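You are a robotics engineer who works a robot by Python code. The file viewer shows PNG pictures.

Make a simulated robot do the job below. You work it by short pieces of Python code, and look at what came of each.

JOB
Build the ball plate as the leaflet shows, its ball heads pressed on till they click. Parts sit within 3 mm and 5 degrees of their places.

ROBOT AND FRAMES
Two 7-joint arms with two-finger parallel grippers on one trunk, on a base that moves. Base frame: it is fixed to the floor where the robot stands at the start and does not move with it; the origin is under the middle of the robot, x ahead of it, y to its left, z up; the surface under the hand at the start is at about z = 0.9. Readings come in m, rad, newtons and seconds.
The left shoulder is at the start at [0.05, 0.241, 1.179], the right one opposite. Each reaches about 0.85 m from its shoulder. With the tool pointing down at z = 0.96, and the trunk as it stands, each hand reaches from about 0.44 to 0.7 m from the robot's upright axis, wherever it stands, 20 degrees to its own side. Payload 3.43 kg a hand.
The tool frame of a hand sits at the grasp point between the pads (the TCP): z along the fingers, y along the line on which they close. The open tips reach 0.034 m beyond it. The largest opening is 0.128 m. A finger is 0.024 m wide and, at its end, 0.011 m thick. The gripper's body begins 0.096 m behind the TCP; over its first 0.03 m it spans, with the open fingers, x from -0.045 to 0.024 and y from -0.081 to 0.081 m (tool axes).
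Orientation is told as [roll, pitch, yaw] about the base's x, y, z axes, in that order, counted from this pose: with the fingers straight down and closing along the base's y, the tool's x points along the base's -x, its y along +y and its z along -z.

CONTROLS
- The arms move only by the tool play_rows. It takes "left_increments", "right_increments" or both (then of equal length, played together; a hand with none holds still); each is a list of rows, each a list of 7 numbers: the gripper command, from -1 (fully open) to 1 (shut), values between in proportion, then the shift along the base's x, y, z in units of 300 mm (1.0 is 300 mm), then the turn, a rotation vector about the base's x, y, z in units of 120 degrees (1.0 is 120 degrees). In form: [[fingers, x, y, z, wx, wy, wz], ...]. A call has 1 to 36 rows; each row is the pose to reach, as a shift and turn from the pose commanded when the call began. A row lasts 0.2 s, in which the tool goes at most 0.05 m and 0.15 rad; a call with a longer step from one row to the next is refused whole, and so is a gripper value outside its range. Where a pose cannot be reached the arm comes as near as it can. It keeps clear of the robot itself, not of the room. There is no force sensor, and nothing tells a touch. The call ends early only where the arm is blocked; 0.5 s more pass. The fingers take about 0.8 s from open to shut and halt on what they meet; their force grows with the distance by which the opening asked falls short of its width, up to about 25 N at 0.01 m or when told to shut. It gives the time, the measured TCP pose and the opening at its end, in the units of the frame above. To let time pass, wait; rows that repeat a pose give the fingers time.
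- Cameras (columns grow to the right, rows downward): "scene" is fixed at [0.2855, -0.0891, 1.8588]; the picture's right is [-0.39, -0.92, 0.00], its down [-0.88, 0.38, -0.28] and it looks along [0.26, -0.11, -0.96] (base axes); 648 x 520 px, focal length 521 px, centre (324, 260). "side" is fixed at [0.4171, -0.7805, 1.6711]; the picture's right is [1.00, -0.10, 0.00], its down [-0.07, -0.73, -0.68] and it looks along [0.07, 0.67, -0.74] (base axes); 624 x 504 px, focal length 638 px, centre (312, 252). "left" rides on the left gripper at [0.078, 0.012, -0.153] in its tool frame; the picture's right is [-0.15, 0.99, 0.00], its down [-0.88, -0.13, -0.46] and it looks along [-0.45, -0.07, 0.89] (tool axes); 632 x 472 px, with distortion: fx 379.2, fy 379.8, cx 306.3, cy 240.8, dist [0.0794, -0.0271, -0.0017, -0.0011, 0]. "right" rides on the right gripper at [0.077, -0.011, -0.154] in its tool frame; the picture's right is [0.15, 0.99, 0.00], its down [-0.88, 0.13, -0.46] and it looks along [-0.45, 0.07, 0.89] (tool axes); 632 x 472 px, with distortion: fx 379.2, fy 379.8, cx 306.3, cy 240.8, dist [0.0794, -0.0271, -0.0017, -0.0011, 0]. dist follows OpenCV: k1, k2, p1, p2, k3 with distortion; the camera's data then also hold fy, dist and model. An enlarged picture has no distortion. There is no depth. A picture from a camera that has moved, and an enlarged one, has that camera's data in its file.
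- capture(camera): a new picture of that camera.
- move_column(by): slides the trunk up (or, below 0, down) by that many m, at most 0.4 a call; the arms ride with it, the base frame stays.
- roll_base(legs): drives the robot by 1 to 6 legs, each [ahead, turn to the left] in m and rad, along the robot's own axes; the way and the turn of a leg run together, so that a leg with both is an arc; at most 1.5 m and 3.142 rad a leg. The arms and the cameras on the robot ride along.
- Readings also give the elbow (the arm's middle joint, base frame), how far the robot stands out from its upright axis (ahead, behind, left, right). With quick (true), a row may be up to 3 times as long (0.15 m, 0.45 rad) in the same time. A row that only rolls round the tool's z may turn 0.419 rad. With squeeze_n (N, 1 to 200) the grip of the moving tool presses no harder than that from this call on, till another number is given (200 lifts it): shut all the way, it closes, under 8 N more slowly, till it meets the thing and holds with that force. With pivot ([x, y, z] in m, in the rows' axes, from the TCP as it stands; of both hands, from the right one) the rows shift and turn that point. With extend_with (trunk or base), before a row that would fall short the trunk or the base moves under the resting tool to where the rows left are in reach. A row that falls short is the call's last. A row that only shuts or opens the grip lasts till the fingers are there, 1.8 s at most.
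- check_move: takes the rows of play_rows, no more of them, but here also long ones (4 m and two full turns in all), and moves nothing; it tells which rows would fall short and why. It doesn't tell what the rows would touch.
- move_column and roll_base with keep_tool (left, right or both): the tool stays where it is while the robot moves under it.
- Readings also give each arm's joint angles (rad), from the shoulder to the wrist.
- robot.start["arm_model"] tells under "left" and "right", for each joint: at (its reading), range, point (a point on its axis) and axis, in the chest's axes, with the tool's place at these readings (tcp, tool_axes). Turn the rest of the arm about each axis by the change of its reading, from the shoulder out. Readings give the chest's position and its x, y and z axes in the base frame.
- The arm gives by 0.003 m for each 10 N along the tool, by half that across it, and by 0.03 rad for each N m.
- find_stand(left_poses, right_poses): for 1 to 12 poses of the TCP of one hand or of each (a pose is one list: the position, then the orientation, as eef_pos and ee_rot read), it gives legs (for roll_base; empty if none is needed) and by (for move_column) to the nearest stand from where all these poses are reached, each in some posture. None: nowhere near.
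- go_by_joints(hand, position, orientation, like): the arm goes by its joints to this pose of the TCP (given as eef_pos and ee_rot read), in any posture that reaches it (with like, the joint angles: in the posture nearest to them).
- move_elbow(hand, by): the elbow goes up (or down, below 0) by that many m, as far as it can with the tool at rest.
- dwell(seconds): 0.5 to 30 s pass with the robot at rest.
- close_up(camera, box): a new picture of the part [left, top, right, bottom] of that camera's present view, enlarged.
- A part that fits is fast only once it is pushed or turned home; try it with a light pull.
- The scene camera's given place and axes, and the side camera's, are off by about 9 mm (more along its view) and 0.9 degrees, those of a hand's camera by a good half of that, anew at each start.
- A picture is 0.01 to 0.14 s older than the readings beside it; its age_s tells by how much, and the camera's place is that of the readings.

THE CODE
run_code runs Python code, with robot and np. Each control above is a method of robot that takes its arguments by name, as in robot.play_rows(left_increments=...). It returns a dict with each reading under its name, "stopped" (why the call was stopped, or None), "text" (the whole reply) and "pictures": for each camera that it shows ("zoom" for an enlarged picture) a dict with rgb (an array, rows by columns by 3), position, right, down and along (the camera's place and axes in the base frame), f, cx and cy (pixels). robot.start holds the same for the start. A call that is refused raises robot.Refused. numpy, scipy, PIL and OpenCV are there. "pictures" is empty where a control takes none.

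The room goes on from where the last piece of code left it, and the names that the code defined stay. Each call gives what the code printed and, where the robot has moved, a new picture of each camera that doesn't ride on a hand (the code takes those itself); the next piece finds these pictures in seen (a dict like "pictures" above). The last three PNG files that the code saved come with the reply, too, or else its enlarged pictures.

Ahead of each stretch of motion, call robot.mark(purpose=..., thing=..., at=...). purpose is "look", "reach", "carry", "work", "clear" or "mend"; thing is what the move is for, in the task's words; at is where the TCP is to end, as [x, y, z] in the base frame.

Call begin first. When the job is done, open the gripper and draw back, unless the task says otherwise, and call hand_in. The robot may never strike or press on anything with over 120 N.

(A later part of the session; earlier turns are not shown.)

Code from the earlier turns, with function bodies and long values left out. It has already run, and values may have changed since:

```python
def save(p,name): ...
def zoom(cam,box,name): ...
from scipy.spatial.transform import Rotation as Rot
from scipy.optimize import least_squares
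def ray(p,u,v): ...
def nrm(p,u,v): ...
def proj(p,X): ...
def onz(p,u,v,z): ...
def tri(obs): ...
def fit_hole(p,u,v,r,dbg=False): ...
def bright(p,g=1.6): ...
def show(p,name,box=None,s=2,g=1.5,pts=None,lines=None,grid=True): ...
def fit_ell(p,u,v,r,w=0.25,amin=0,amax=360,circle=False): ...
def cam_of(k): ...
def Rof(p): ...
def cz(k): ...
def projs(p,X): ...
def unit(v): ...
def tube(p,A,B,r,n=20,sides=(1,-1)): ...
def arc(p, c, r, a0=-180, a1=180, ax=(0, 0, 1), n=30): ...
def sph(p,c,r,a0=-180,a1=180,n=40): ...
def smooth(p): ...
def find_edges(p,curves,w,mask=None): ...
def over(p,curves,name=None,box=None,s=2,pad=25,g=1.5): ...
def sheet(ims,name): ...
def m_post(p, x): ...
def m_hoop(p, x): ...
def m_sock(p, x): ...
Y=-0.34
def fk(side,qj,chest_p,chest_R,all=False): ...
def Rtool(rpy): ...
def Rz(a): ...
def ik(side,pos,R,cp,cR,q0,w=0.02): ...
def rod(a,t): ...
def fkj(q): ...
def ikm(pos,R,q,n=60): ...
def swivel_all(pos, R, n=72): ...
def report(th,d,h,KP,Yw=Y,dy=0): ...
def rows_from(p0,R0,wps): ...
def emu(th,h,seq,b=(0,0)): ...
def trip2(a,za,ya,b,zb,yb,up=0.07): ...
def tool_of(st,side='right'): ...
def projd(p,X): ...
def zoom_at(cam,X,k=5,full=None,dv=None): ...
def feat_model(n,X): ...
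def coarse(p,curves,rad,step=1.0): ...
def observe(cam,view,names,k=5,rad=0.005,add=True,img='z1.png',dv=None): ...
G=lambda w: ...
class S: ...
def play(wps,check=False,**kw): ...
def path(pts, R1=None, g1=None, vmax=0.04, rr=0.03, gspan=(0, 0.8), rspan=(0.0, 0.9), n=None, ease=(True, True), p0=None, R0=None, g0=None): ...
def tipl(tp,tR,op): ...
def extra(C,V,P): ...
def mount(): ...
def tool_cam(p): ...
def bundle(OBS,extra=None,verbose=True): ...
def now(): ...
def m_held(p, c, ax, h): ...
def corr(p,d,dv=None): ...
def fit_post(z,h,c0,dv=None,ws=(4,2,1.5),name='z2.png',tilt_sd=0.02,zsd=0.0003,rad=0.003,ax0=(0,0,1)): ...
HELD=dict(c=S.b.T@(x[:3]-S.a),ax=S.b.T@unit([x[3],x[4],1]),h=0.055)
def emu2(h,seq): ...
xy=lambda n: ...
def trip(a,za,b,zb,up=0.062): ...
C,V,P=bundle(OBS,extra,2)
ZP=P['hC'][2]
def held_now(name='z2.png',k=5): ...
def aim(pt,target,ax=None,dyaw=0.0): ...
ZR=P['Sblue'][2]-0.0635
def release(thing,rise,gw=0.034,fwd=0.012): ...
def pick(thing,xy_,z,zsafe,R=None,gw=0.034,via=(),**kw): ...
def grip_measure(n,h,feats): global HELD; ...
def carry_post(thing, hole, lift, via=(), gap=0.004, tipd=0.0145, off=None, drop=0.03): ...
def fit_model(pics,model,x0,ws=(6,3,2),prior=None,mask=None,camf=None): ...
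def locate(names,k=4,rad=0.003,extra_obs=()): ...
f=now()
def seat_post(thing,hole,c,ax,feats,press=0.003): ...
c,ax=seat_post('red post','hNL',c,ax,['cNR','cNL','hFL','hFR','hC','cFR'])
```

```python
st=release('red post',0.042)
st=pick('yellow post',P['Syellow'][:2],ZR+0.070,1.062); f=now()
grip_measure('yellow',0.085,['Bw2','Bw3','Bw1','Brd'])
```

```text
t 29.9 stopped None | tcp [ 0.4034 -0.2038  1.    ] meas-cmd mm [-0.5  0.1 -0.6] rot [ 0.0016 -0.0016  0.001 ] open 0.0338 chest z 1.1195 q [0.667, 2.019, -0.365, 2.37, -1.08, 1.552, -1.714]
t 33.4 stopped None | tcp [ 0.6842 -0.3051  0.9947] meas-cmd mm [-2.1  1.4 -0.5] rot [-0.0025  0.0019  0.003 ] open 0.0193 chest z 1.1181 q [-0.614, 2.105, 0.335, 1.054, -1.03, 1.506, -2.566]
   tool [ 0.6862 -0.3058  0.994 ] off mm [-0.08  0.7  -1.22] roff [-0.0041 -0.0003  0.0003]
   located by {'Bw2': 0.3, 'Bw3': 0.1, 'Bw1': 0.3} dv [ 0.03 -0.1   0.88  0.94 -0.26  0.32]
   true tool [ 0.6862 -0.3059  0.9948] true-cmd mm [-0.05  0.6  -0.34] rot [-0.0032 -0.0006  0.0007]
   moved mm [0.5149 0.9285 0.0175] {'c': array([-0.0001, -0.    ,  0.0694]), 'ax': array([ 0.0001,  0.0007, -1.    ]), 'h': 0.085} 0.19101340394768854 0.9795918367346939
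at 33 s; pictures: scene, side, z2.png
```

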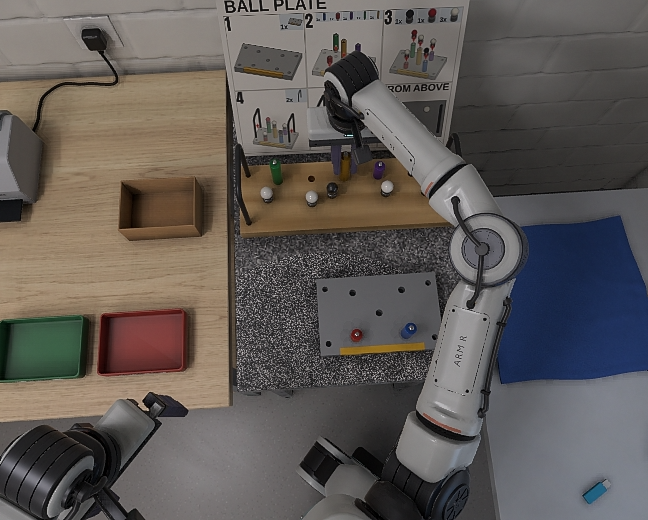

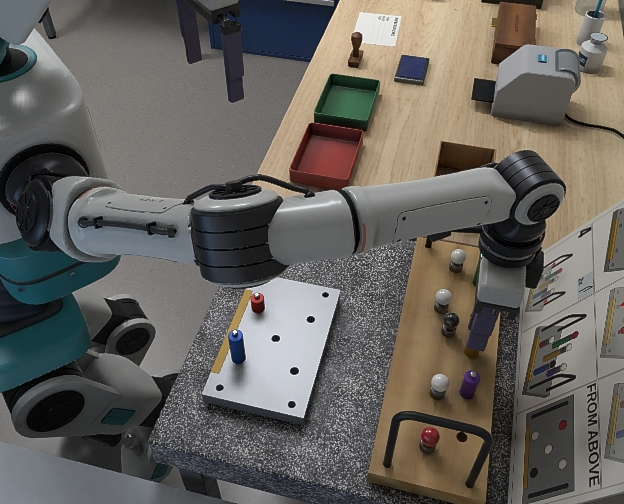

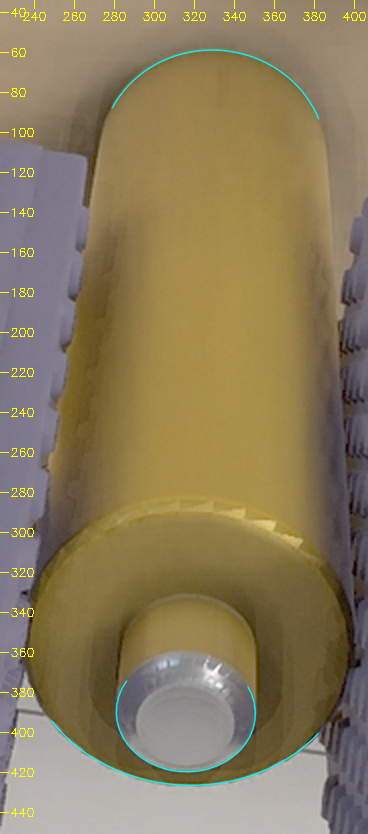

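```python
OFF=np.array([0.0,0.0007,-0.0005])
st=carry_post('yellow post','hC',0.066,off=np.array([-0.0007,-0.0005,-0.0008])); f=now(); save(f,'r.png')
FE=['cNR','cNL','hFL','cFL','hFR','cFR']
ob=locate(FE); c,ax=held_now(k=3.5)
print('tip - hole mm',(c-ax*0.0145-P['hC'])*1000)
```

```text
t 36.3 stopped None | tcp [ 0.4153 -0.2554  1.0098] meas-cmd mm [-0.3  0.7  0.6] rot [0.0013 0.0006 0.001 ] open 0.0193 chest z 1.1201 q [0.82, 2.155, -0.585, 2.281, -1.072, 1.55, -1.963]
   tool [ 0.4155 -0.2561  1.0093] off mm [-0.08  0.02  0.01] roff [0.0002 0.0003 0.0032]
   located by {'cNR': 0.3, 'cNL': 0.2, 'cFL': 0.2, 'hFR': 0.3, 'cFR': 0.5} dv [ 0.44  0.12 -0.16  0.18 -0.11 -1.5 ]
   true tool [ 0.416  -0.256   1.0091] true-cmd mm [ 0.37  0.14 -0.15] rot [0.0004 0.0002 0.0017]
   held: base [ 0.4158 -0.256   0.9396] axis [0.0037 0.0008 1.    ] in tool [ 0.0001 -0.0001  0.0695] [-0.0028  0.0023 -1.    ] 0.2 0.97
tip - hole mm [0.7195 0.6503 4.5929]
at 36 s; pictures: scene, side, r.png, z2.png
```

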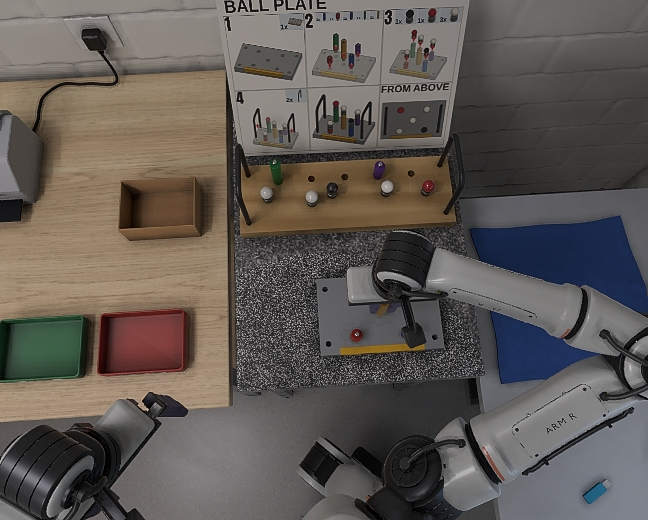

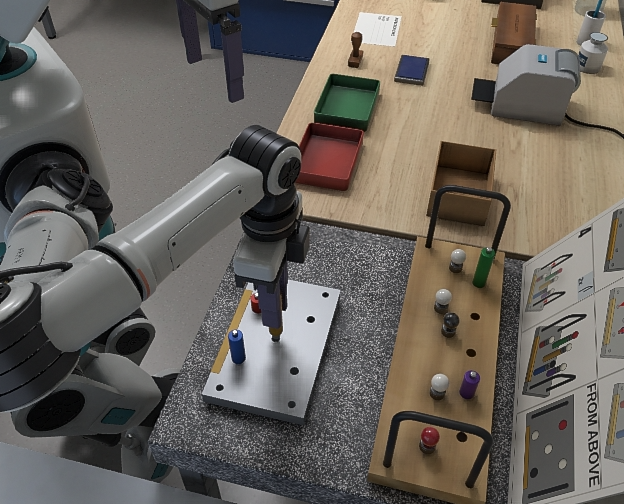

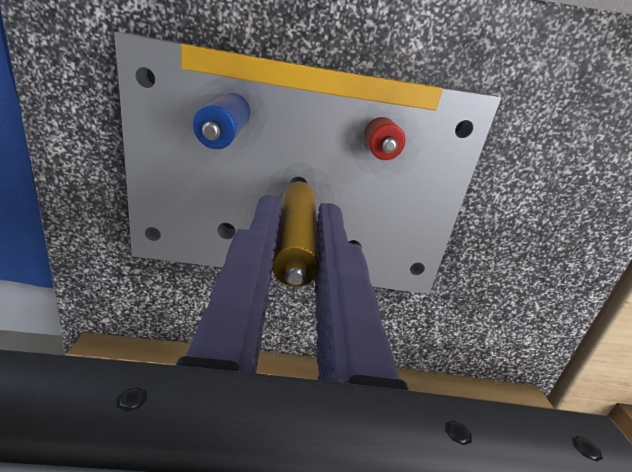

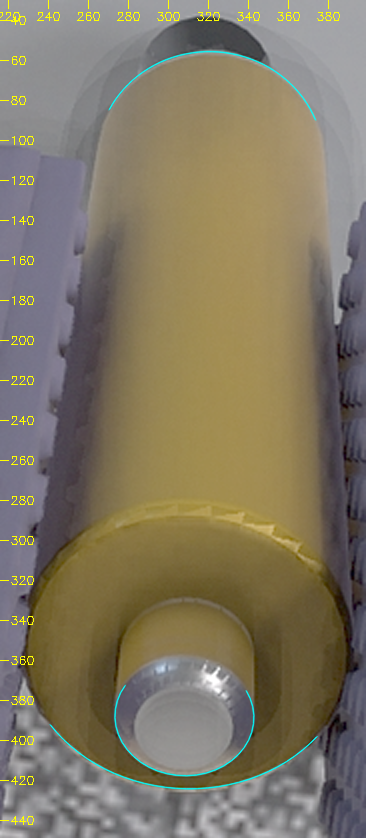

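```python
def held_now(name='z2.png',k=None):
    c=S.ta+S.tb@HELD['c']; h=HELD['h']; k=k or (5 if h<0.06 else 3.5)
    z=zoom_at('right',c+[0,0,h*0.6],k,S.full,S.dv)
    x,i=fit_post(z,h,c,S.dv,rad=0.001,name=name,ax0=S.tb@HELD['ax'])
    ax=unit([x[3],x[4],1]); print('   held: base',x[:3],'axis',ax,'in tool',S.tb.T@(x[:3]-S.ta),S.tb.T@ax,round(i['med'],2),round(i['inl'],2))
    return x[:3],ax
c,ax=seat_post('yellow post','hC',c,ax,FE)
```

```text
t 37.6 stopped None | tcp [ 0.4149 -0.2571  0.9908] meas-cmd mm [ 0.  -0.3  3.2] rot [-0.0001 -0.0032  0.001 ] open 0.0193 chest z 1.1194 q [0.833, 2.161, -0.663, 2.313, -1.117, 1.491, -1.967]
   tool [ 0.416  -0.2567  0.9907] off mm [1.09 0.07 3.1 ] roff [ 0.0022 -0.0039  0.003 ]
   located by {'cNR': 0.2, 'cNL': 0.4, 'cFL': 0.5, 'hFR': 0.4, 'cFR': 0.3} dv [-1.54 -0.39 -0.37 -0.03  1.2  -1.32]
   true tool [ 0.4144 -0.2571  0.9904] true-cmd mm [-0.45 -0.32  2.72] rot [ 0.0022 -0.0027  0.0017]
   held: base [ 0.4146 -0.2569  0.9211] axis [-0.002  -0.0019  1.    ] in tool [0.     0.     0.0693] [-0.0005  0.0005 -1.    ] 0.11 0.99
base - hole mm [-0.4192 -0.2281  0.5722]
at 38 s; pictures: scene, side, z2.png
```

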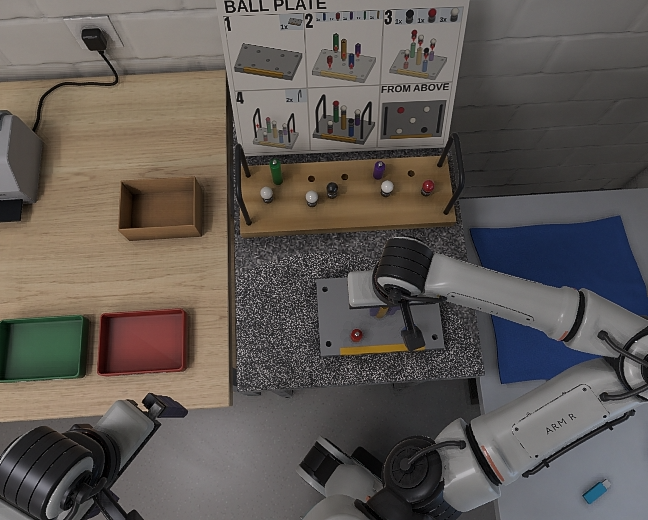

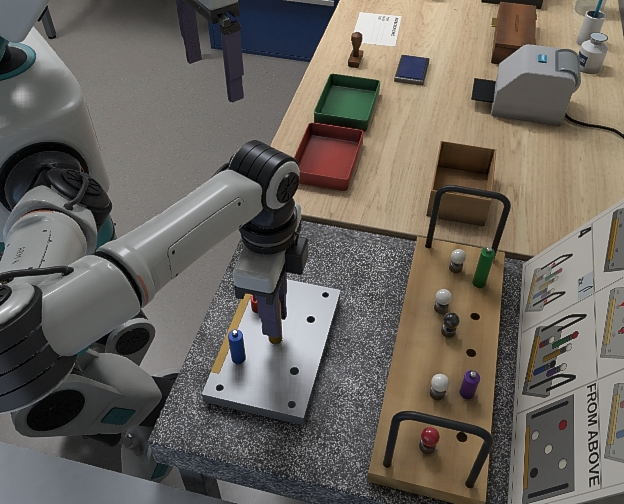

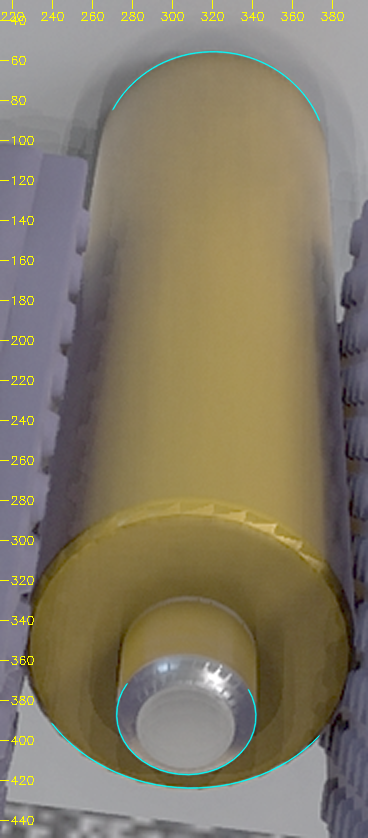

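```python
st=release('yellow post',0.042,fwd=0.04)
st=pick('purple post',P['Spurple'][:2],ZR+0.047,1.03); f=now()
grip_measure('purple',0.040,['Bw2','Bw3','Bbk','Brd'])
if abs(S.st['right_opening']-0.019)<0.0015:
    st=carry_post('purple post','hFR',0.066,off=np.array([-0.0002,-0.0002,-0.0005])); f=now(); save(f,'r.png')
    FE=['cNR','cNL','hFL','cFL','cFR']
    ob=locate(FE); c,ax=held_now()
    print('tip - hole mm',(c-ax*0.0145-P['hFR'])*1000)
```

```text
t 39.1 stopped None | tcp [ 0.4511 -0.27    1.0303] meas-cmd mm [-1.5  0.1  0.7] rot [ 0.0032 -0.0001  0.002 ] open 0.0345 chest z 1.1196 q [0.742, 2.101, -0.501, 2.115, -1.08, 1.62, -2.042]
t 42.2 stopped None | tcp [ 0.664  -0.3688  0.9716] meas-cmd mm [ 0.1  0.4 -0.8] rot [0.0038 0.0018 0.002 ] open 0.0185 chest z 1.1177 q [-0.435, 1.957, 0.197, 1.094, -1.136, 1.508, -2.651]
   tool [ 0.6635 -0.3698  0.9725] off mm [-0.38 -0.58  0.11] roff [0.0048 0.0028 0.0018]
   located by {'Bw2': 0.6, 'Bw3': 1.0, 'Bbk': 1.2, 'Brd': 0.4} dv [ 1.23 -0.25 -0.11 -0.89  0.19 -0.76]
   true tool [ 0.6647 -0.3701  0.9724] true-cmd mm [ 0.85 -0.83 -0.  ] rot [0.0039 0.003  0.001 ]
   moved mm [-0.077  -1.0683 -0.0178] {'c': array([ 0.0008, -0.    ,  0.047 ]), 'ax': array([ 0.0069,  0.0011, -1.    ]), 'h': 0.04} 0.19278977760693117 0.8777777777777778
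t 44.8 stopped None | tcp [ 0.4372 -0.3128  0.9857] meas-cmd mm [-1.6 -0.1 -0.8] rot [-0.0003  0.0022  0.    ] open 0.0185 chest z 1.1174 q [0.836, 2.241, -0.805, 2.171, -1.134, 1.45, -2.208]
   tool [ 0.4375 -0.3131  0.9851] off mm [-1.28 -0.35 -1.43] roff [-0.0009  0.0027  0.002 ]
   located by {'cNR': 0.5, 'cNL': 0.3, 'hFL': 0.6, 'cFL': 0.2, 'cFR': 0.2} dv [-0.13 -0.72 -0.13  0.51  0.19 -1.27]
   true tool [ 0.4374 -0.3138  0.985 ] true-cmd mm [-1.41 -1.07 -1.56] rot [-0.0004  0.0029  0.0008]
   held: base [ 0.4362 -0.3135  0.9379] axis [0.003 0.003 1.   ] in tool [ 0.0011 -0.0001  0.047 ] [ 0.0007  0.0025 -1.    ] 0.2 0.9
tip - hole mm [-1.7284 -0.8693  2.9309]
at 45 s; pictures: scene, side, r.png, z2.png
```

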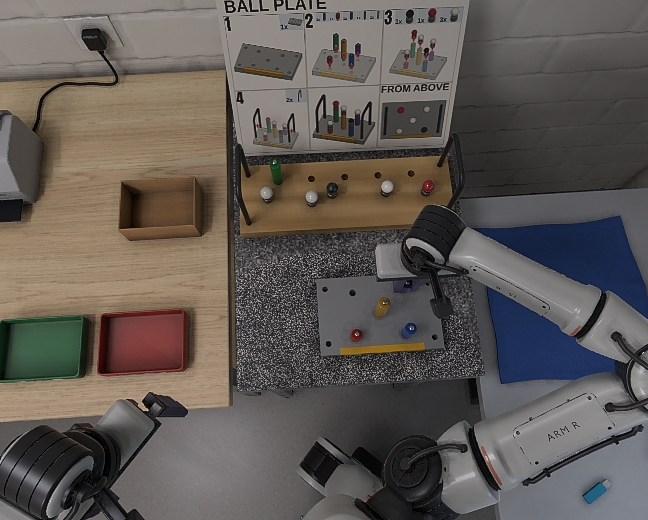

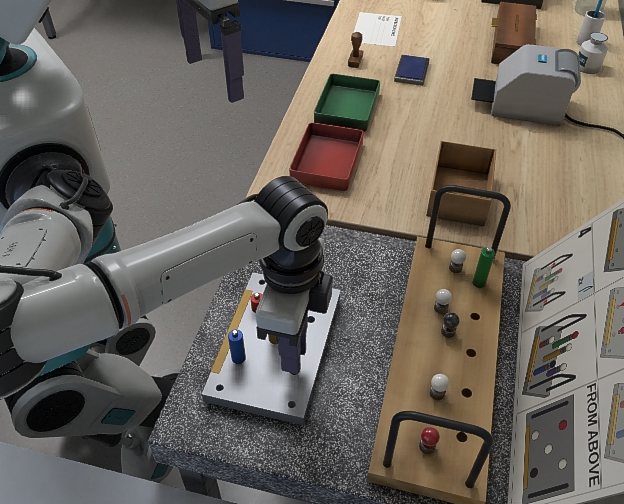

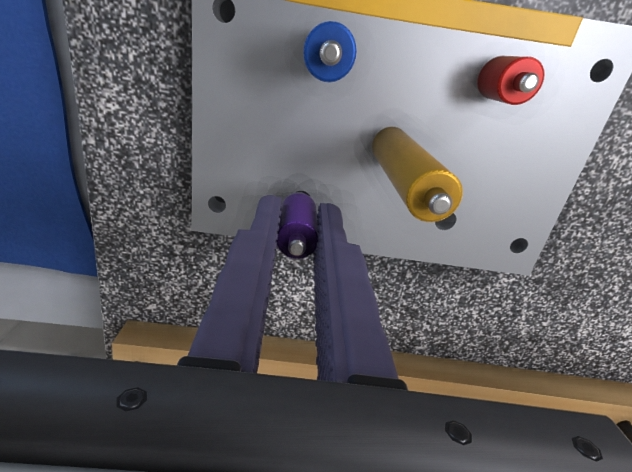

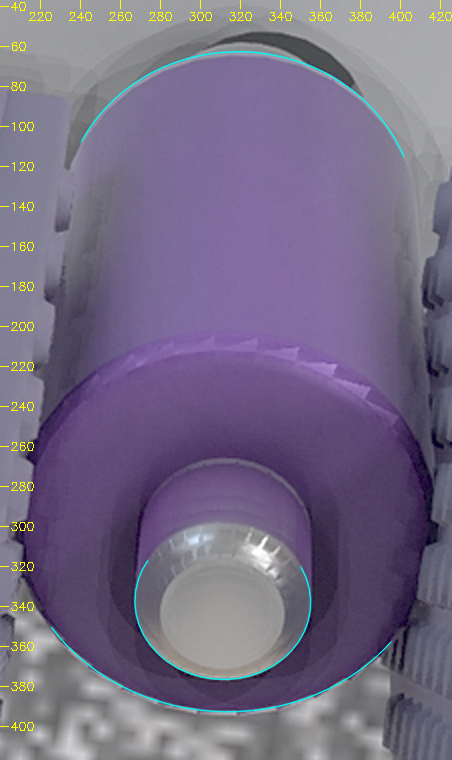

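```python
c2=c+np.r_[-0.15*(c-ax*0.0145-P['hFR'])[:2],0]
c,ax=seat_post('purple post','hFR',c2,ax,FE)
```

```text
t 46.1 stopped None | tcp [ 0.4397 -0.3122  0.9686] meas-cmd mm [-0.6 -0.2  2. ] rot [0.    0.    0.003] open 0.0185 chest z 1.1175 q [0.829, 2.225, -0.85, 2.187, -1.171, 1.401, -2.196]
   tool [ 0.4399 -0.3123  0.9682] off mm [-0.35 -0.29  1.66] roff [-0.0011  0.0006  0.0011]
   located by {'cNL': 0.2, 'cFL': 0.2, 'cFR': 0.1} dv [-0.73 -0.37 -0.2  -0.09  0.66  0.03]
   true tool [ 0.4392 -0.3127  0.968 ] true-cmd mm [-1.08 -0.66  1.46] rot [-0.0012  0.0013  0.0011]
   held: base [ 0.4384 -0.3124  0.921 ] axis [-0.0043  0.0031  1.    ] in tool [0.0008 0.     0.047 ] [ 0.006 -0.    -1.   ] 0.23 0.91
base - hole mm [0.4478 0.3101 0.508 ]
at 46 s; pictures: scene, side, z2.png
```

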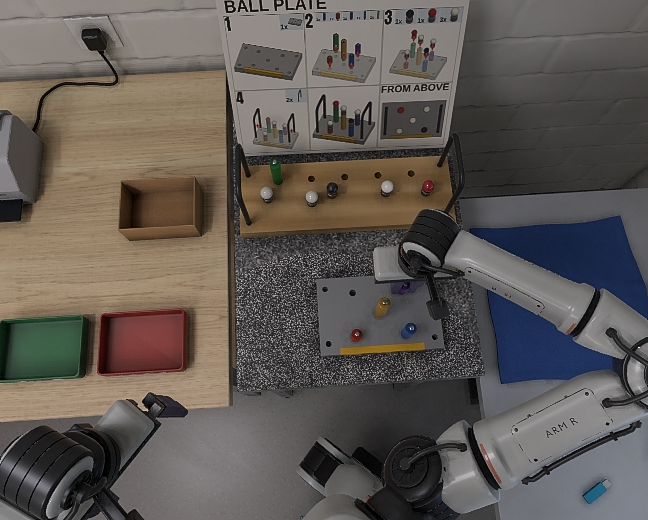

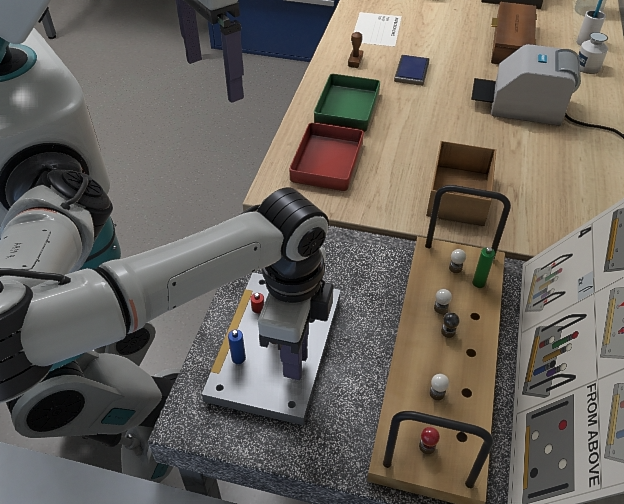

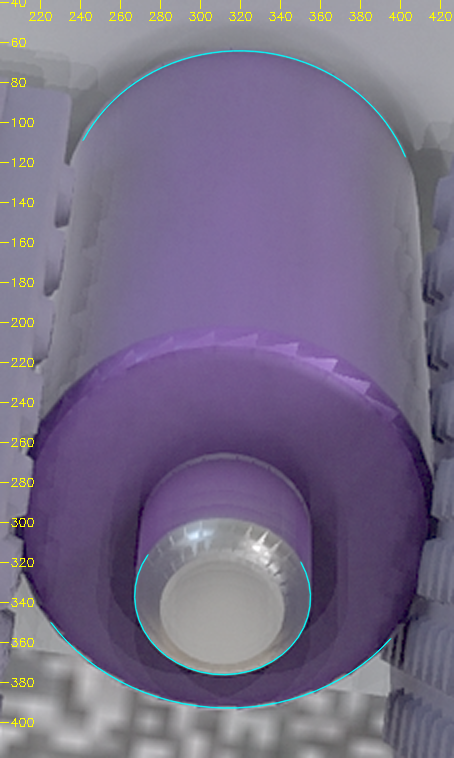

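```python
Av=np.array([np.cos(Y),np.sin(Y),0]); Lv=np.array([-np.sin(Y),np.cos(Y),0])
OFF=np.array([0.0,0.0003,-0.0005])
st=release('purple post',0.046,fwd=0.025)
st=pick('green post',P['Sgreen'][:2],ZR+0.060,1.048,via=[np.r_[P['Sgreen'][:2],1.048]-Av*0.05-Lv*0.01]); f=now()
grip_measure('green',0.070,['Bw2','Bw1','Bbk'])
if abs(S.st['right_opening']-0.019)<0.0015:
    st=carry_post('green post','hFL',0.066,off=np.array([-0.0007,-0.0005,-0.0008])); f=now(); save(f,'r.png')
    FE=['cNR','cNL','cFL','cFR']
    ob=locate(FE); c,ax=held_now()
    print('tip - hole mm',(c-ax*0.0145-P['hFL'])*1000)
```

```text
t 48.0 stopped None | tcp [ 0.4628 -0.3199  1.0141] meas-cmd mm [-1.1  0.4  1.5] rot [0.    0.    0.003] open 0.0336 chest z 1.1191 q [0.775, 2.194, -0.691, 2.04, -1.107, 1.536, -2.246]
t 51.5 stopped None | tcp [ 0.7296 -0.1844  0.9845] meas-cmd mm [-0.3  0.2 -0.9] rot [-0.0022  0.0029 -0.003 ] open 0.019 chest z 1.1189 q [-0.956, 2.396, 0.483, 0.822, -0.819, 1.463, -2.492]
   tool [ 0.7294 -0.1851  0.9839] off mm [-0.47 -0.46 -1.46] roff [-0.0033  0.0013 -0.0009]
   located by {'Bw2': 1.2, 'Bw1': 0.1, 'Bbk': 0.9} dv [ 0.97  1.66  0.55 -0.4   0.09 -2.5 ]
   true tool [ 0.7304 -0.1834  0.9845] true-cmd mm [ 0.5   1.2  -0.91] rot [-0.0037  0.0014 -0.0034]
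   moved mm [ 0.436   0.8684 -0.02  ] {'c': array([0.    , 0.0002, 0.0591]), 'ax': array([ 0.0018, -0.0024, -1.    ]), 'h': 0.07} 0.20289707978448135 0.9587628865979382
t 54.4 stopped None | tcp [ 0.4677 -0.2269  0.9974] meas-cmd mm [-0.9  0.2 -1.5] rot [-0.0022  0.0029 -0.002 ] open 0.019 chest z 1.1189 q [0.525, 1.957, -0.332, 2.14, -1.169, 1.576, -1.871]
   tool [ 0.4675 -0.2268  0.9969] off mm [-1.08  0.33 -2.05] roff [-0.0008  0.0018 -0.0035]
   located by {'cNL': 0.4, 'cFL': 0.3, 'cFR': 0.3} dv [ 0.03  0.56  0.25 -0.34  0.59  0.88]
   true tool [ 0.4675 -0.2262  0.9971] true-cmd mm [-1.05  0.89 -1.81] rot [-0.0011  0.0024 -0.0026]
   held: base [ 0.4672 -0.2263  0.938 ] axis [0.0032 0.0022 1.    ] in tool [ 0.0002 -0.0001  0.0591] [-0.0004  0.0013 -1.    ] 0.27 0.92
tip - hole mm [-0.8109  1.0944  2.9781]
at 54 s; pictures: scene, side, r.png, z2.png
```

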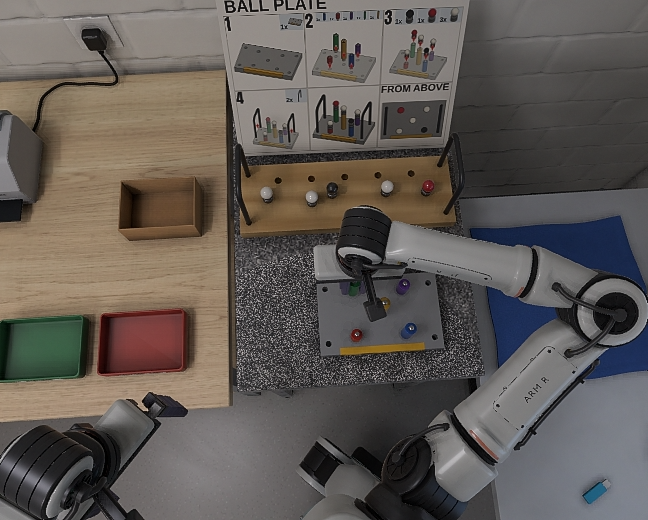

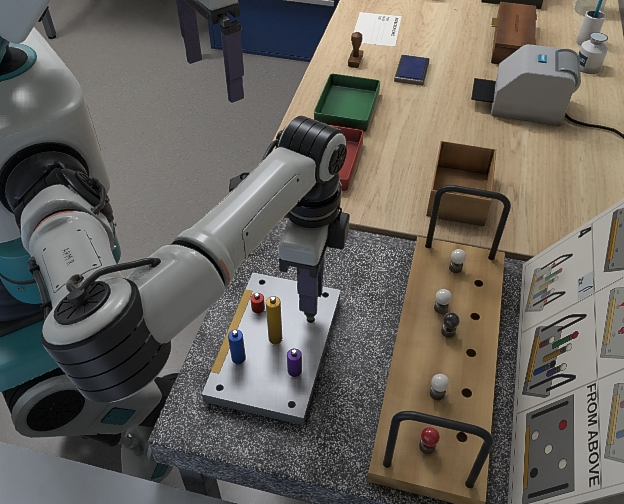

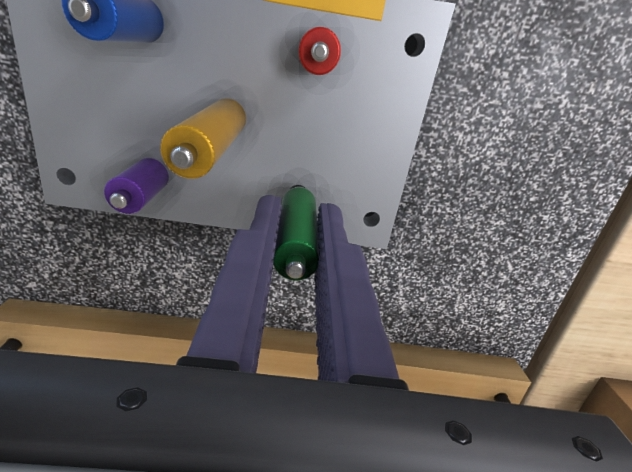

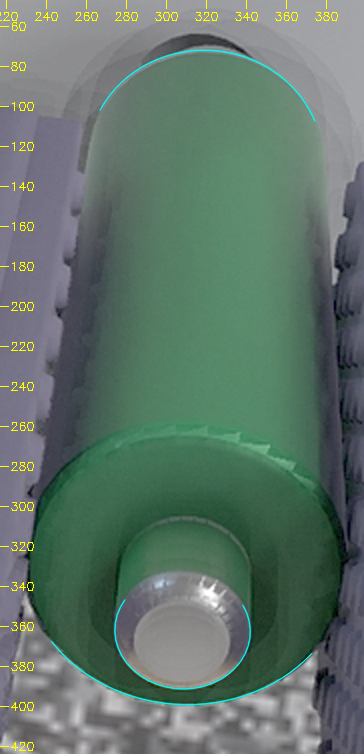

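```python
c2=c+np.r_[-0.15*(c-ax*0.0145-P['hFL'])[:2],0]
c,ax=seat_post('green post','hFL',c2,ax,FE)
```

```text
t 55.6 stopped None | tcp [ 0.4683 -0.2276  0.9798] meas-cmd mm [-1.   0.5  0.9] rot [-0.0028  0.001  -0.002 ] open 0.019 chest z 1.119 q [0.532, 1.953, -0.394, 2.159, -1.206, 1.529, -1.871]
   tool [ 0.4685 -0.2272  0.9814] off mm [-0.78  0.87  2.46] roff [ 0.0001  0.0012 -0.0039]
   located by {'cNL': 0.2, 'cFL': 0.4, 'cFR': 0.2} dv [ 0.04 -0.02 -1.25 -0.97  0.43  1.86]
   true tool [ 0.4685 -0.2272  0.9801] true-cmd mm [-0.74  0.85  1.21] rot [-0.0009  0.0016 -0.002 ]
   held: base [ 0.4683 -0.2271  0.921 ] axis [ 0.0007 -0.0002  1.    ] in tool [0.0001 0.0001 0.0591] [ 0.0005 -0.0013 -1.    ] 0.11 1.0
base - hole mm [0.4081 0.3383 0.5225]
at 56 s; pictures: scene, side, z2.png
```

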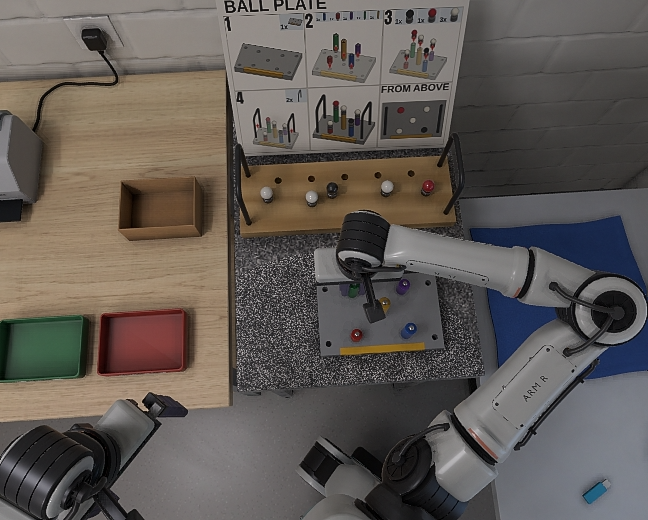

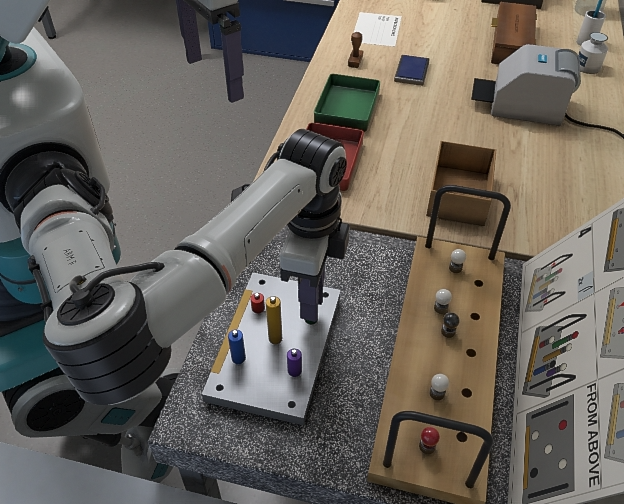

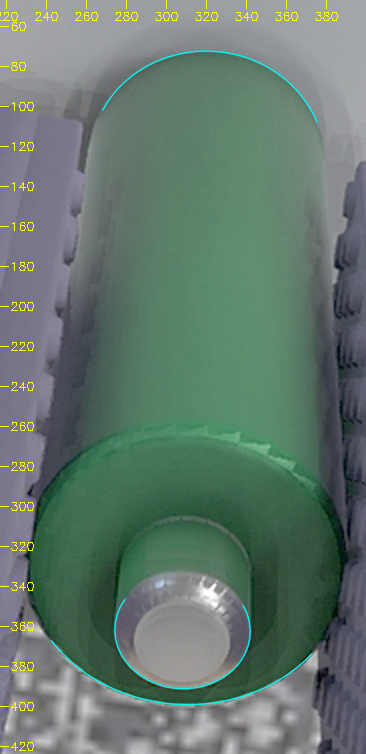

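```python
st=release('green post',0.046,gw=0.036,fwd=0.035)
st=pick('white ball head',P['Bw2'][:2],ZR+0.039,1.02,gw=0.036); f=now(); save(f,'r.png')
ob=locate(['Bw3','Bw1','Bbk'])
def m_head(p,B,ax):
    ax=unit(ax); return sph(p,B,0.01148,110,250,n=40)+sph(p,B,0.01148,-60,60,n=30)+arc(p,B-ax*0.0275,0.00997,-50,50,ax,n=40)
def fit_head(B0,ax0=(0,0,1),name='z2.png',zsd=0.0002,rad=0.002):
    z=zoom_at('right',B0-[0,0,0.008],5.5,S.full,S.dv); q=corr(z,C['right'],S.dv)
    md=lambda p,x:m_head(p,x[:3],[x[3],x[4],1]); x0=np.r_[B0,ax0[0]/ax0[2],ax0[1]/ax0[2]]
    sc=np.linalg.norm(B0-q['position'])/q['f']; o=coarse(q,md(q,x0)[:2],rad/sc); x0[:3]=onz(q,*(proj(q,B0)+o),B0[2])
    x,i=fit_model([q],md,x0,ws=(10,5,2.5,1.5),prior=lambda x:[(x[2]-B0[2])/zsd*0.5,(x[3]-x0[3])/0.1,(x[4]-x0[4])/0.1])
    over(q,md(q,x),name,s=3,g=1.6,pad=40); ax=unit([x[3],x[4],1])
    print('   head: ball',x[:3],'axis',ax,'in tool',S.tb.T@(x[:3]-S.ta),S.tb.T@ax,round(i['med'],2),round(i['inl'],2)); return x[:3],ax
B,ax=fit_head(P['Bw2']); print((B-P['Bw2'])*1000)
HH=dict(B=S.tb.T@(B-S.ta),ax=S.tb.T@ax)
```

```text
t 57.1 stopped None | tcp [ 0.5019 -0.24    1.0247] meas-cmd mm [-0.4 -0.3 -0.2] rot [ 0.0001  0.0032 -0.002 ] open 0.0359 chest z 1.1189 q [0.4, 1.909, -0.154, 1.962, -1.176, 1.688, -1.958]
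t 59.3 stopped None | tcp [ 0.6624 -0.2269  0.9622] meas-cmd mm [ 1.5  0.8 -2.2] rot [-0.0028  0.001  -0.002 ] open 0.0213 chest z 1.1189 q [-0.623, 2.135, 0.354, 1.323, -1.04, 1.377, -2.307]
   tool [ 0.6608 -0.2282  0.9627] off mm [-0.13 -0.56 -1.7 ] roff [-0.0022  0.0004 -0.0035]
   located by {'Bw1': 0.1} dv [ 0.66  1.63  0.92  0.22 -0.14  0.01]
   true tool [ 0.6615 -0.2266  0.9636] true-cmd mm [ 0.53  1.08 -0.78] rot [-0.002   0.0003 -0.0035]
   head: ball [ 0.6609 -0.2264  0.953 ] axis [0.0035 0.0115 0.9999] in tool [0.0006 0.     0.0106] [ 0.0002  0.01   -0.9999] 0.19 0.84
[-0.043   0.9938  0.2252]
at 59 s; pictures: scene, side, r.png, z2.png
```

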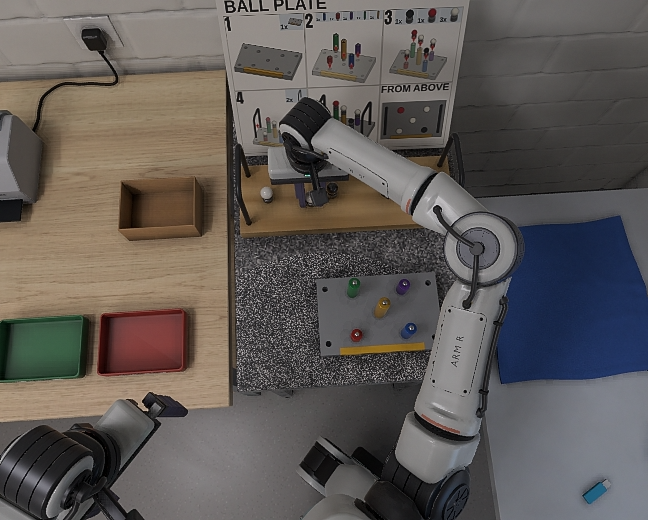

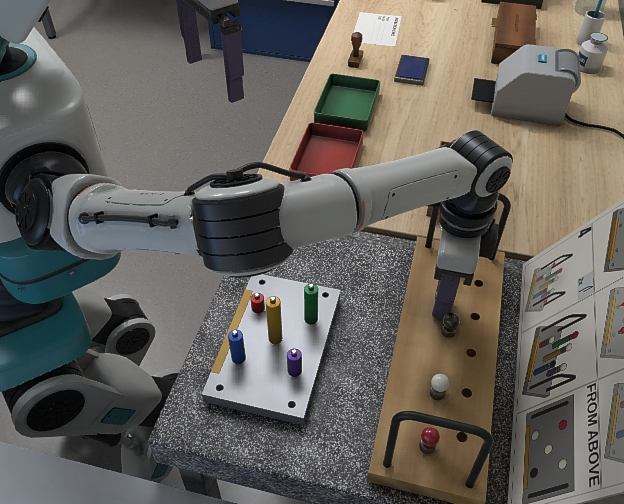

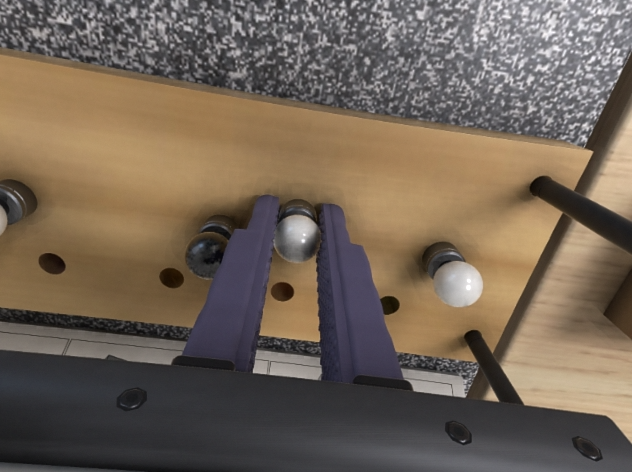

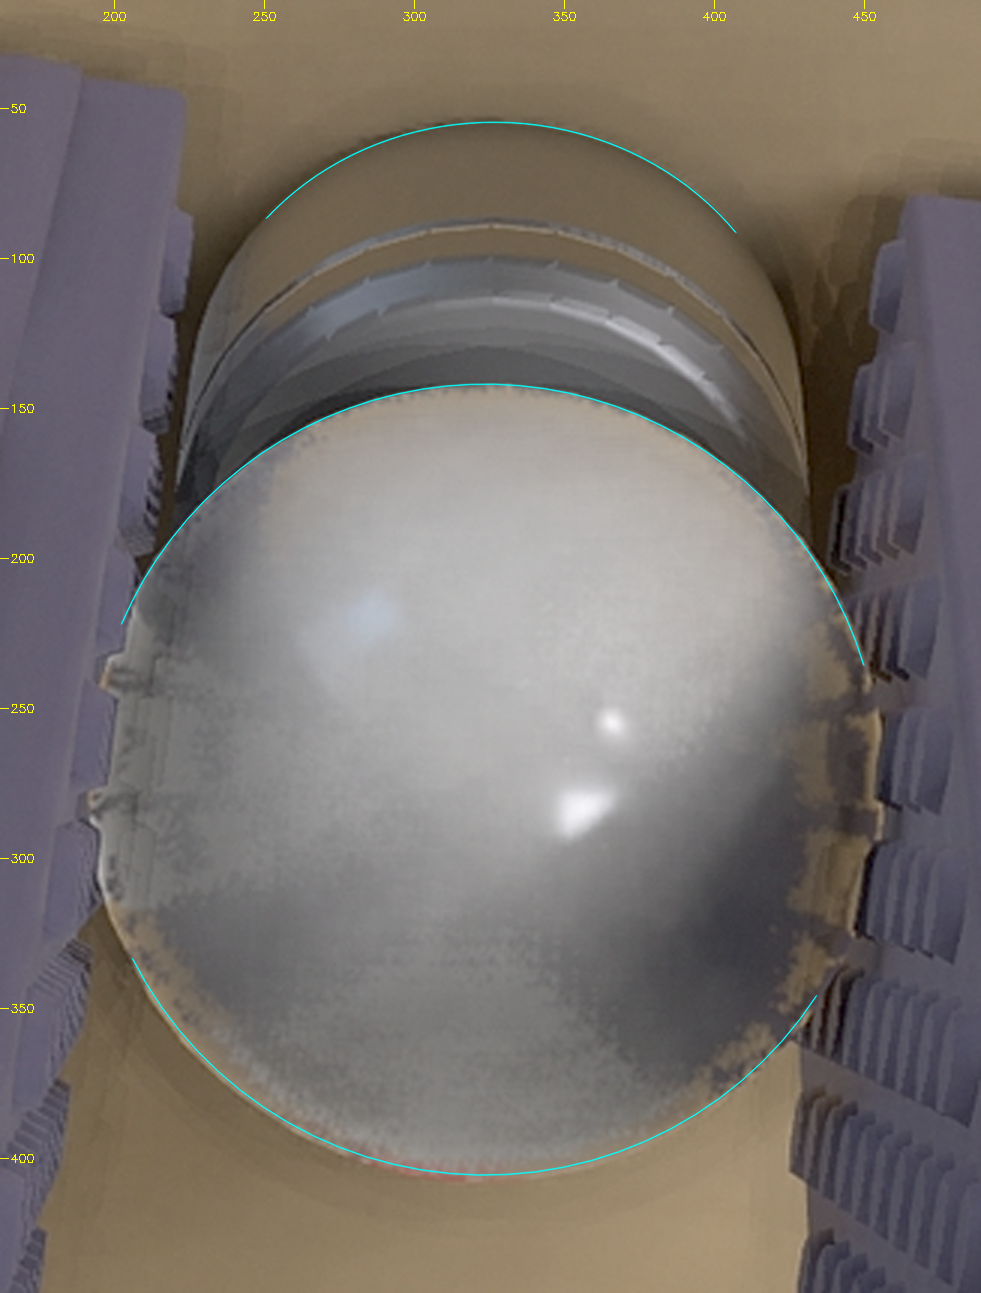

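```python
def ball_fixed(B0,name=None,cams=('scene','side'),rad=0.004):
    qs=[corr(zoom_at(c,B0,6),C[c]) for c in cams]; obs=[]
    md=lambda p,x:sph(p,x[:3],0.01148,n=60)
    for q in qs:
        sc=np.linalg.norm(B0-q['position'])/q['f']; o=coarse(q,md(q,B0),rad/sc); obs.append((q,*(proj(q,B0)+o)))
    X,_=tri(obs); x,i=fit_model(qs,md,X,ws=(3,2))
    if name: sheet([over(q,md(q,x)+arc(q,x-[0,0,0.0275],0.01,-80,80),s=3,pad=25) for q in qs],name)
    return x,i
x,i=ball_fixed(P['Bbk'],'z1.png'); print('black moved mm',(x-P['Bbk'])*1000,i['med'],i['inl'])
PH={'blue':('hNR',0.055),'red':('hNL',0.025),'yellow':('hC',0.085),'purple':('hFR',0.040),'green':('hFL',0.070)}
def m_post2(p,x,h):
    ax=unit([x[3],x[4],1]); c=np.array(x[:3]); top=c+ax*h
    return tube(p,c+ax*0.002,top-ax*0.002,0.00995)+arc(p,c+ax*0.0005,0.00995,-80,80,ax)+arc(p,top-ax*0.0008,0.00995,100,150,ax,n=10)+arc(p,top-ax*0.0008,0.00995,210,260,ax,n=10)
ims=[];ims2=[];TOP={}
for n,(hn,h) in PH.items():
    qs=[corr(zoom_at(c,P[hn]+[0,0,h/2],6),C[c]) for c in ('scene','side')]
    md=lambda p,x:m_post2(p,x,h)
    x,i=fit_model(qs,md,[*P[hn][:2],ZP+0.0005,0,0],ws=(4,3,2),prior=lambda x:[x[3]/0.01,x[4]/0.01]); 
    TOP[n]=x[:3]+unit([x[3],x[4],1])*h
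    print(n,np.round((x[:3]-P[hn])*1000,2),x[3:],round(i['med'],2),round(i['inl'],2),TOP[n])
    ims.append(over(qs[0],md(qs[0],x),s=2,pad=10)); ims2.append(over(qs[1],md(qs[1],x),s=1.5,pad=10))
sheet(ims,'z2.png'); sheet(ims2,'z3.png')
for n in ('cFL','cFR','cNL','cNR'):
    qs=[corr(zoom_at(c,P[n],6),C[c]) for c in ('scene','side')]
    x,i=fit_model(qs,lambda p,x:arc(p,x,0.00535,n=50),P[n],ws=(4,2)); print(n,np.round((x-P[n])*1000,2),round(i['inl'],2))
```

```text
black moved mm [ 0.1753  0.0796 -0.3113] 0.5034227983836649 0.7368421052631579
blue [-0.13  0.47  0.19] [-0.0018  0.0017] 0.2 0.98 [ 0.3619 -0.2854  0.9757]
red [-0.29  0.4   0.11] [-0.002  0.001] 0.26 0.91 [ 0.3918 -0.2003  0.9456]
yellow [-0.3  -0.34  0.19] [-0.0016  0.0024] 0.29 0.98 [ 0.4146 -0.2568  1.0057]
purple [0.46 0.25 0.21] [-0.0012  0.0026] 0.2 0.99 [ 0.4383 -0.3123  0.9607]
green [0.51 0.25 0.14] [-0.0012 -0.0001] 0.2 0.92 [ 0.4684 -0.2272  0.9906]
cFL [0.01 0.   0.11] 1.0
cFR [ 0.02 -0.01  0.07] 1.0
cNL [ 0.02 -0.02  0.09] 1.0
cNR [-0.01 -0.01 -0.02] 1.0
at 59 s; pictures: z1.png, z2.png, z3.png
```

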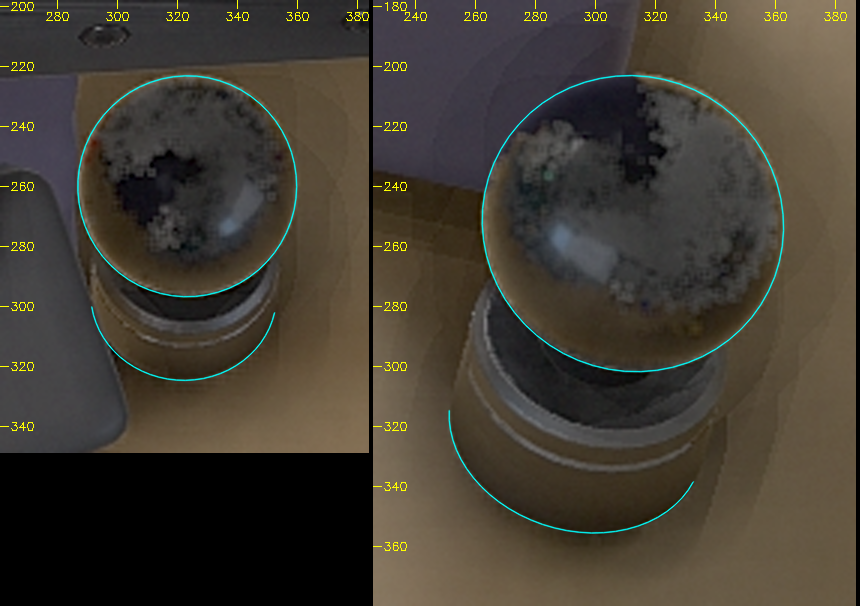

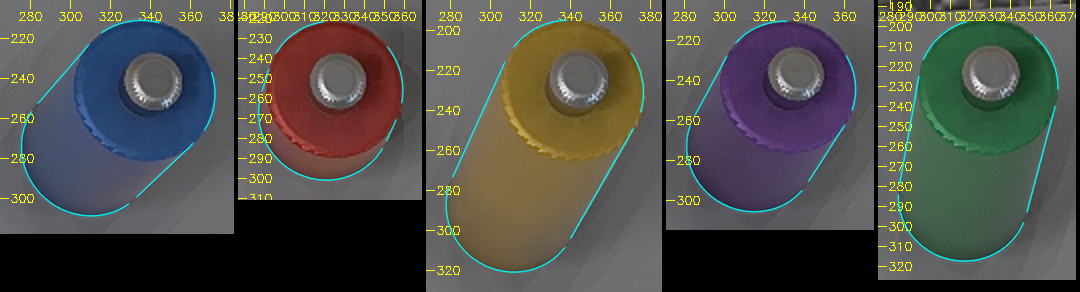

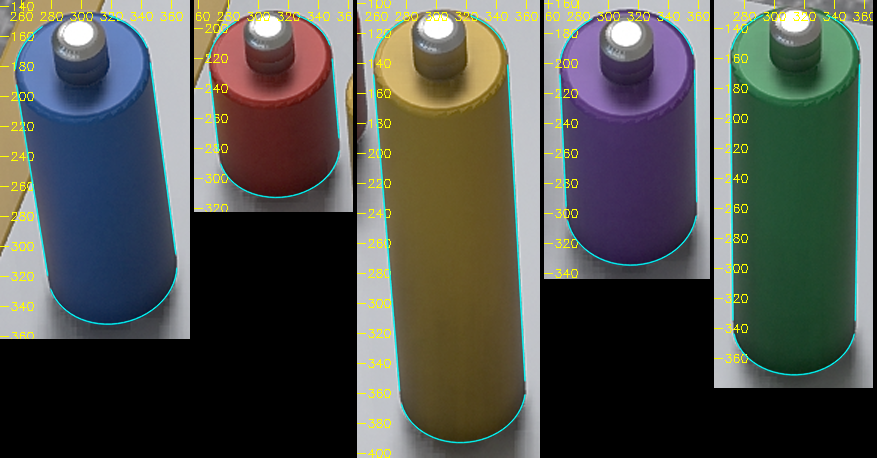

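```python
def carry_head(thing,n,cruise,R=None,gap=0.0035,off=np.array([-0.0007,-0.0003,-0.0012]),via=None,lift=None):
    R=S.R if R is None else R
    bot=HH['B']-HH['ax']*0.028
    tgt=TOP[n]+[0,0,0.008+gap]-R@bot; cm=tgt-off
    cruise=max(cruise,cm[2]+0.02)
    up=np.r_[S.p[:2],lift or (S.p[2]+0.04)]; d=np.r_[(cm-S.p)[:2],0]
    via=via if via is not None else [np.r_[(S.p+0.42*d)[:2],cruise]]
    w=path([up,*via,np.r_[cm[:2],cruise],cm],R,vmax=0.045,rr=[0.02]+[0.05]*len(via)+[0.03],rspan=(0.15,0.8))
    t=play(w+[(1,cm-[0,0,0.024],R)],check=True)
    if 'every' not in t: print(t); return
    robot.mark(purpose='carry',thing=thing,at=tgt.tolist())
    return play(w)
st=carry_head('white ball head','red',1.052); f=now(); save(f,'r.png')
CO=['cNR','cNL','cFL','cFR']
def head_now(n,name='z2.png'):
    now(); locate(CO)
    B,ax=fit_head(S.ta+S.tb@HH['B'],S.tb@HH['ax'],name=name,zsd=0.0004)
    bot=B-ax*0.028; print('   socket - post top mm',np.round((bot-TOP[n])*1000,2)); return B,ax,bot
B,ax,bot=head_now('red')
def side_look(n,name='z1.png',bot=None):
    zs=zoom_at('side',TOP[n]+[0,0,0.01],6); q=corr(zs,C['side'])
    over(q,arc(q,TOP[n],0.01,-90,90)+(arc(q,bot,0.01,-90,90) if bot is not None else []),name,s=4,g=2,pad=55)
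side_look('red',bot=bot)
```

```text
t 62.1 stopped None | tcp [ 0.3915 -0.1998  0.9954] meas-cmd mm [-1.6  0.2 -1.5] rot [-0.0022  0.0029 -0.002 ] open 0.0213 chest z 1.1177 q [0.707, 1.986, -0.372, 2.41, -1.084, 1.581, -1.656]
   tool [ 0.3907 -0.1996  0.9952] off mm [-2.45  0.38 -1.66] roff [-0.0018  0.0034 -0.0015]
   tool [ 0.3907 -0.1996  0.9952] off mm [-2.45  0.38 -1.66] roff [-0.0018  0.0034 -0.0015]
   located by {'cNR': 0.4, 'cNL': 0.2, 'cFR': 0.3} dv [ 0.5   0.48  0.01  0.43  0.19 -0.3 ]
   true tool [ 0.3912 -0.1991  0.9953] true-cmd mm [-1.95  0.86 -1.65] rot [-0.0014  0.0036 -0.0018]
   head: ball [ 0.3905 -0.1989  0.9846] axis [0.0076 0.0126 0.9999] in tool [0.0007 0.     0.0106] [ 0.      0.012  -0.9999] 0.21 0.97
   socket - post top mm [-1.45  1.09 11.03]
at 62 s; pictures: scene, side, r.png, z2.png, z1.png
```

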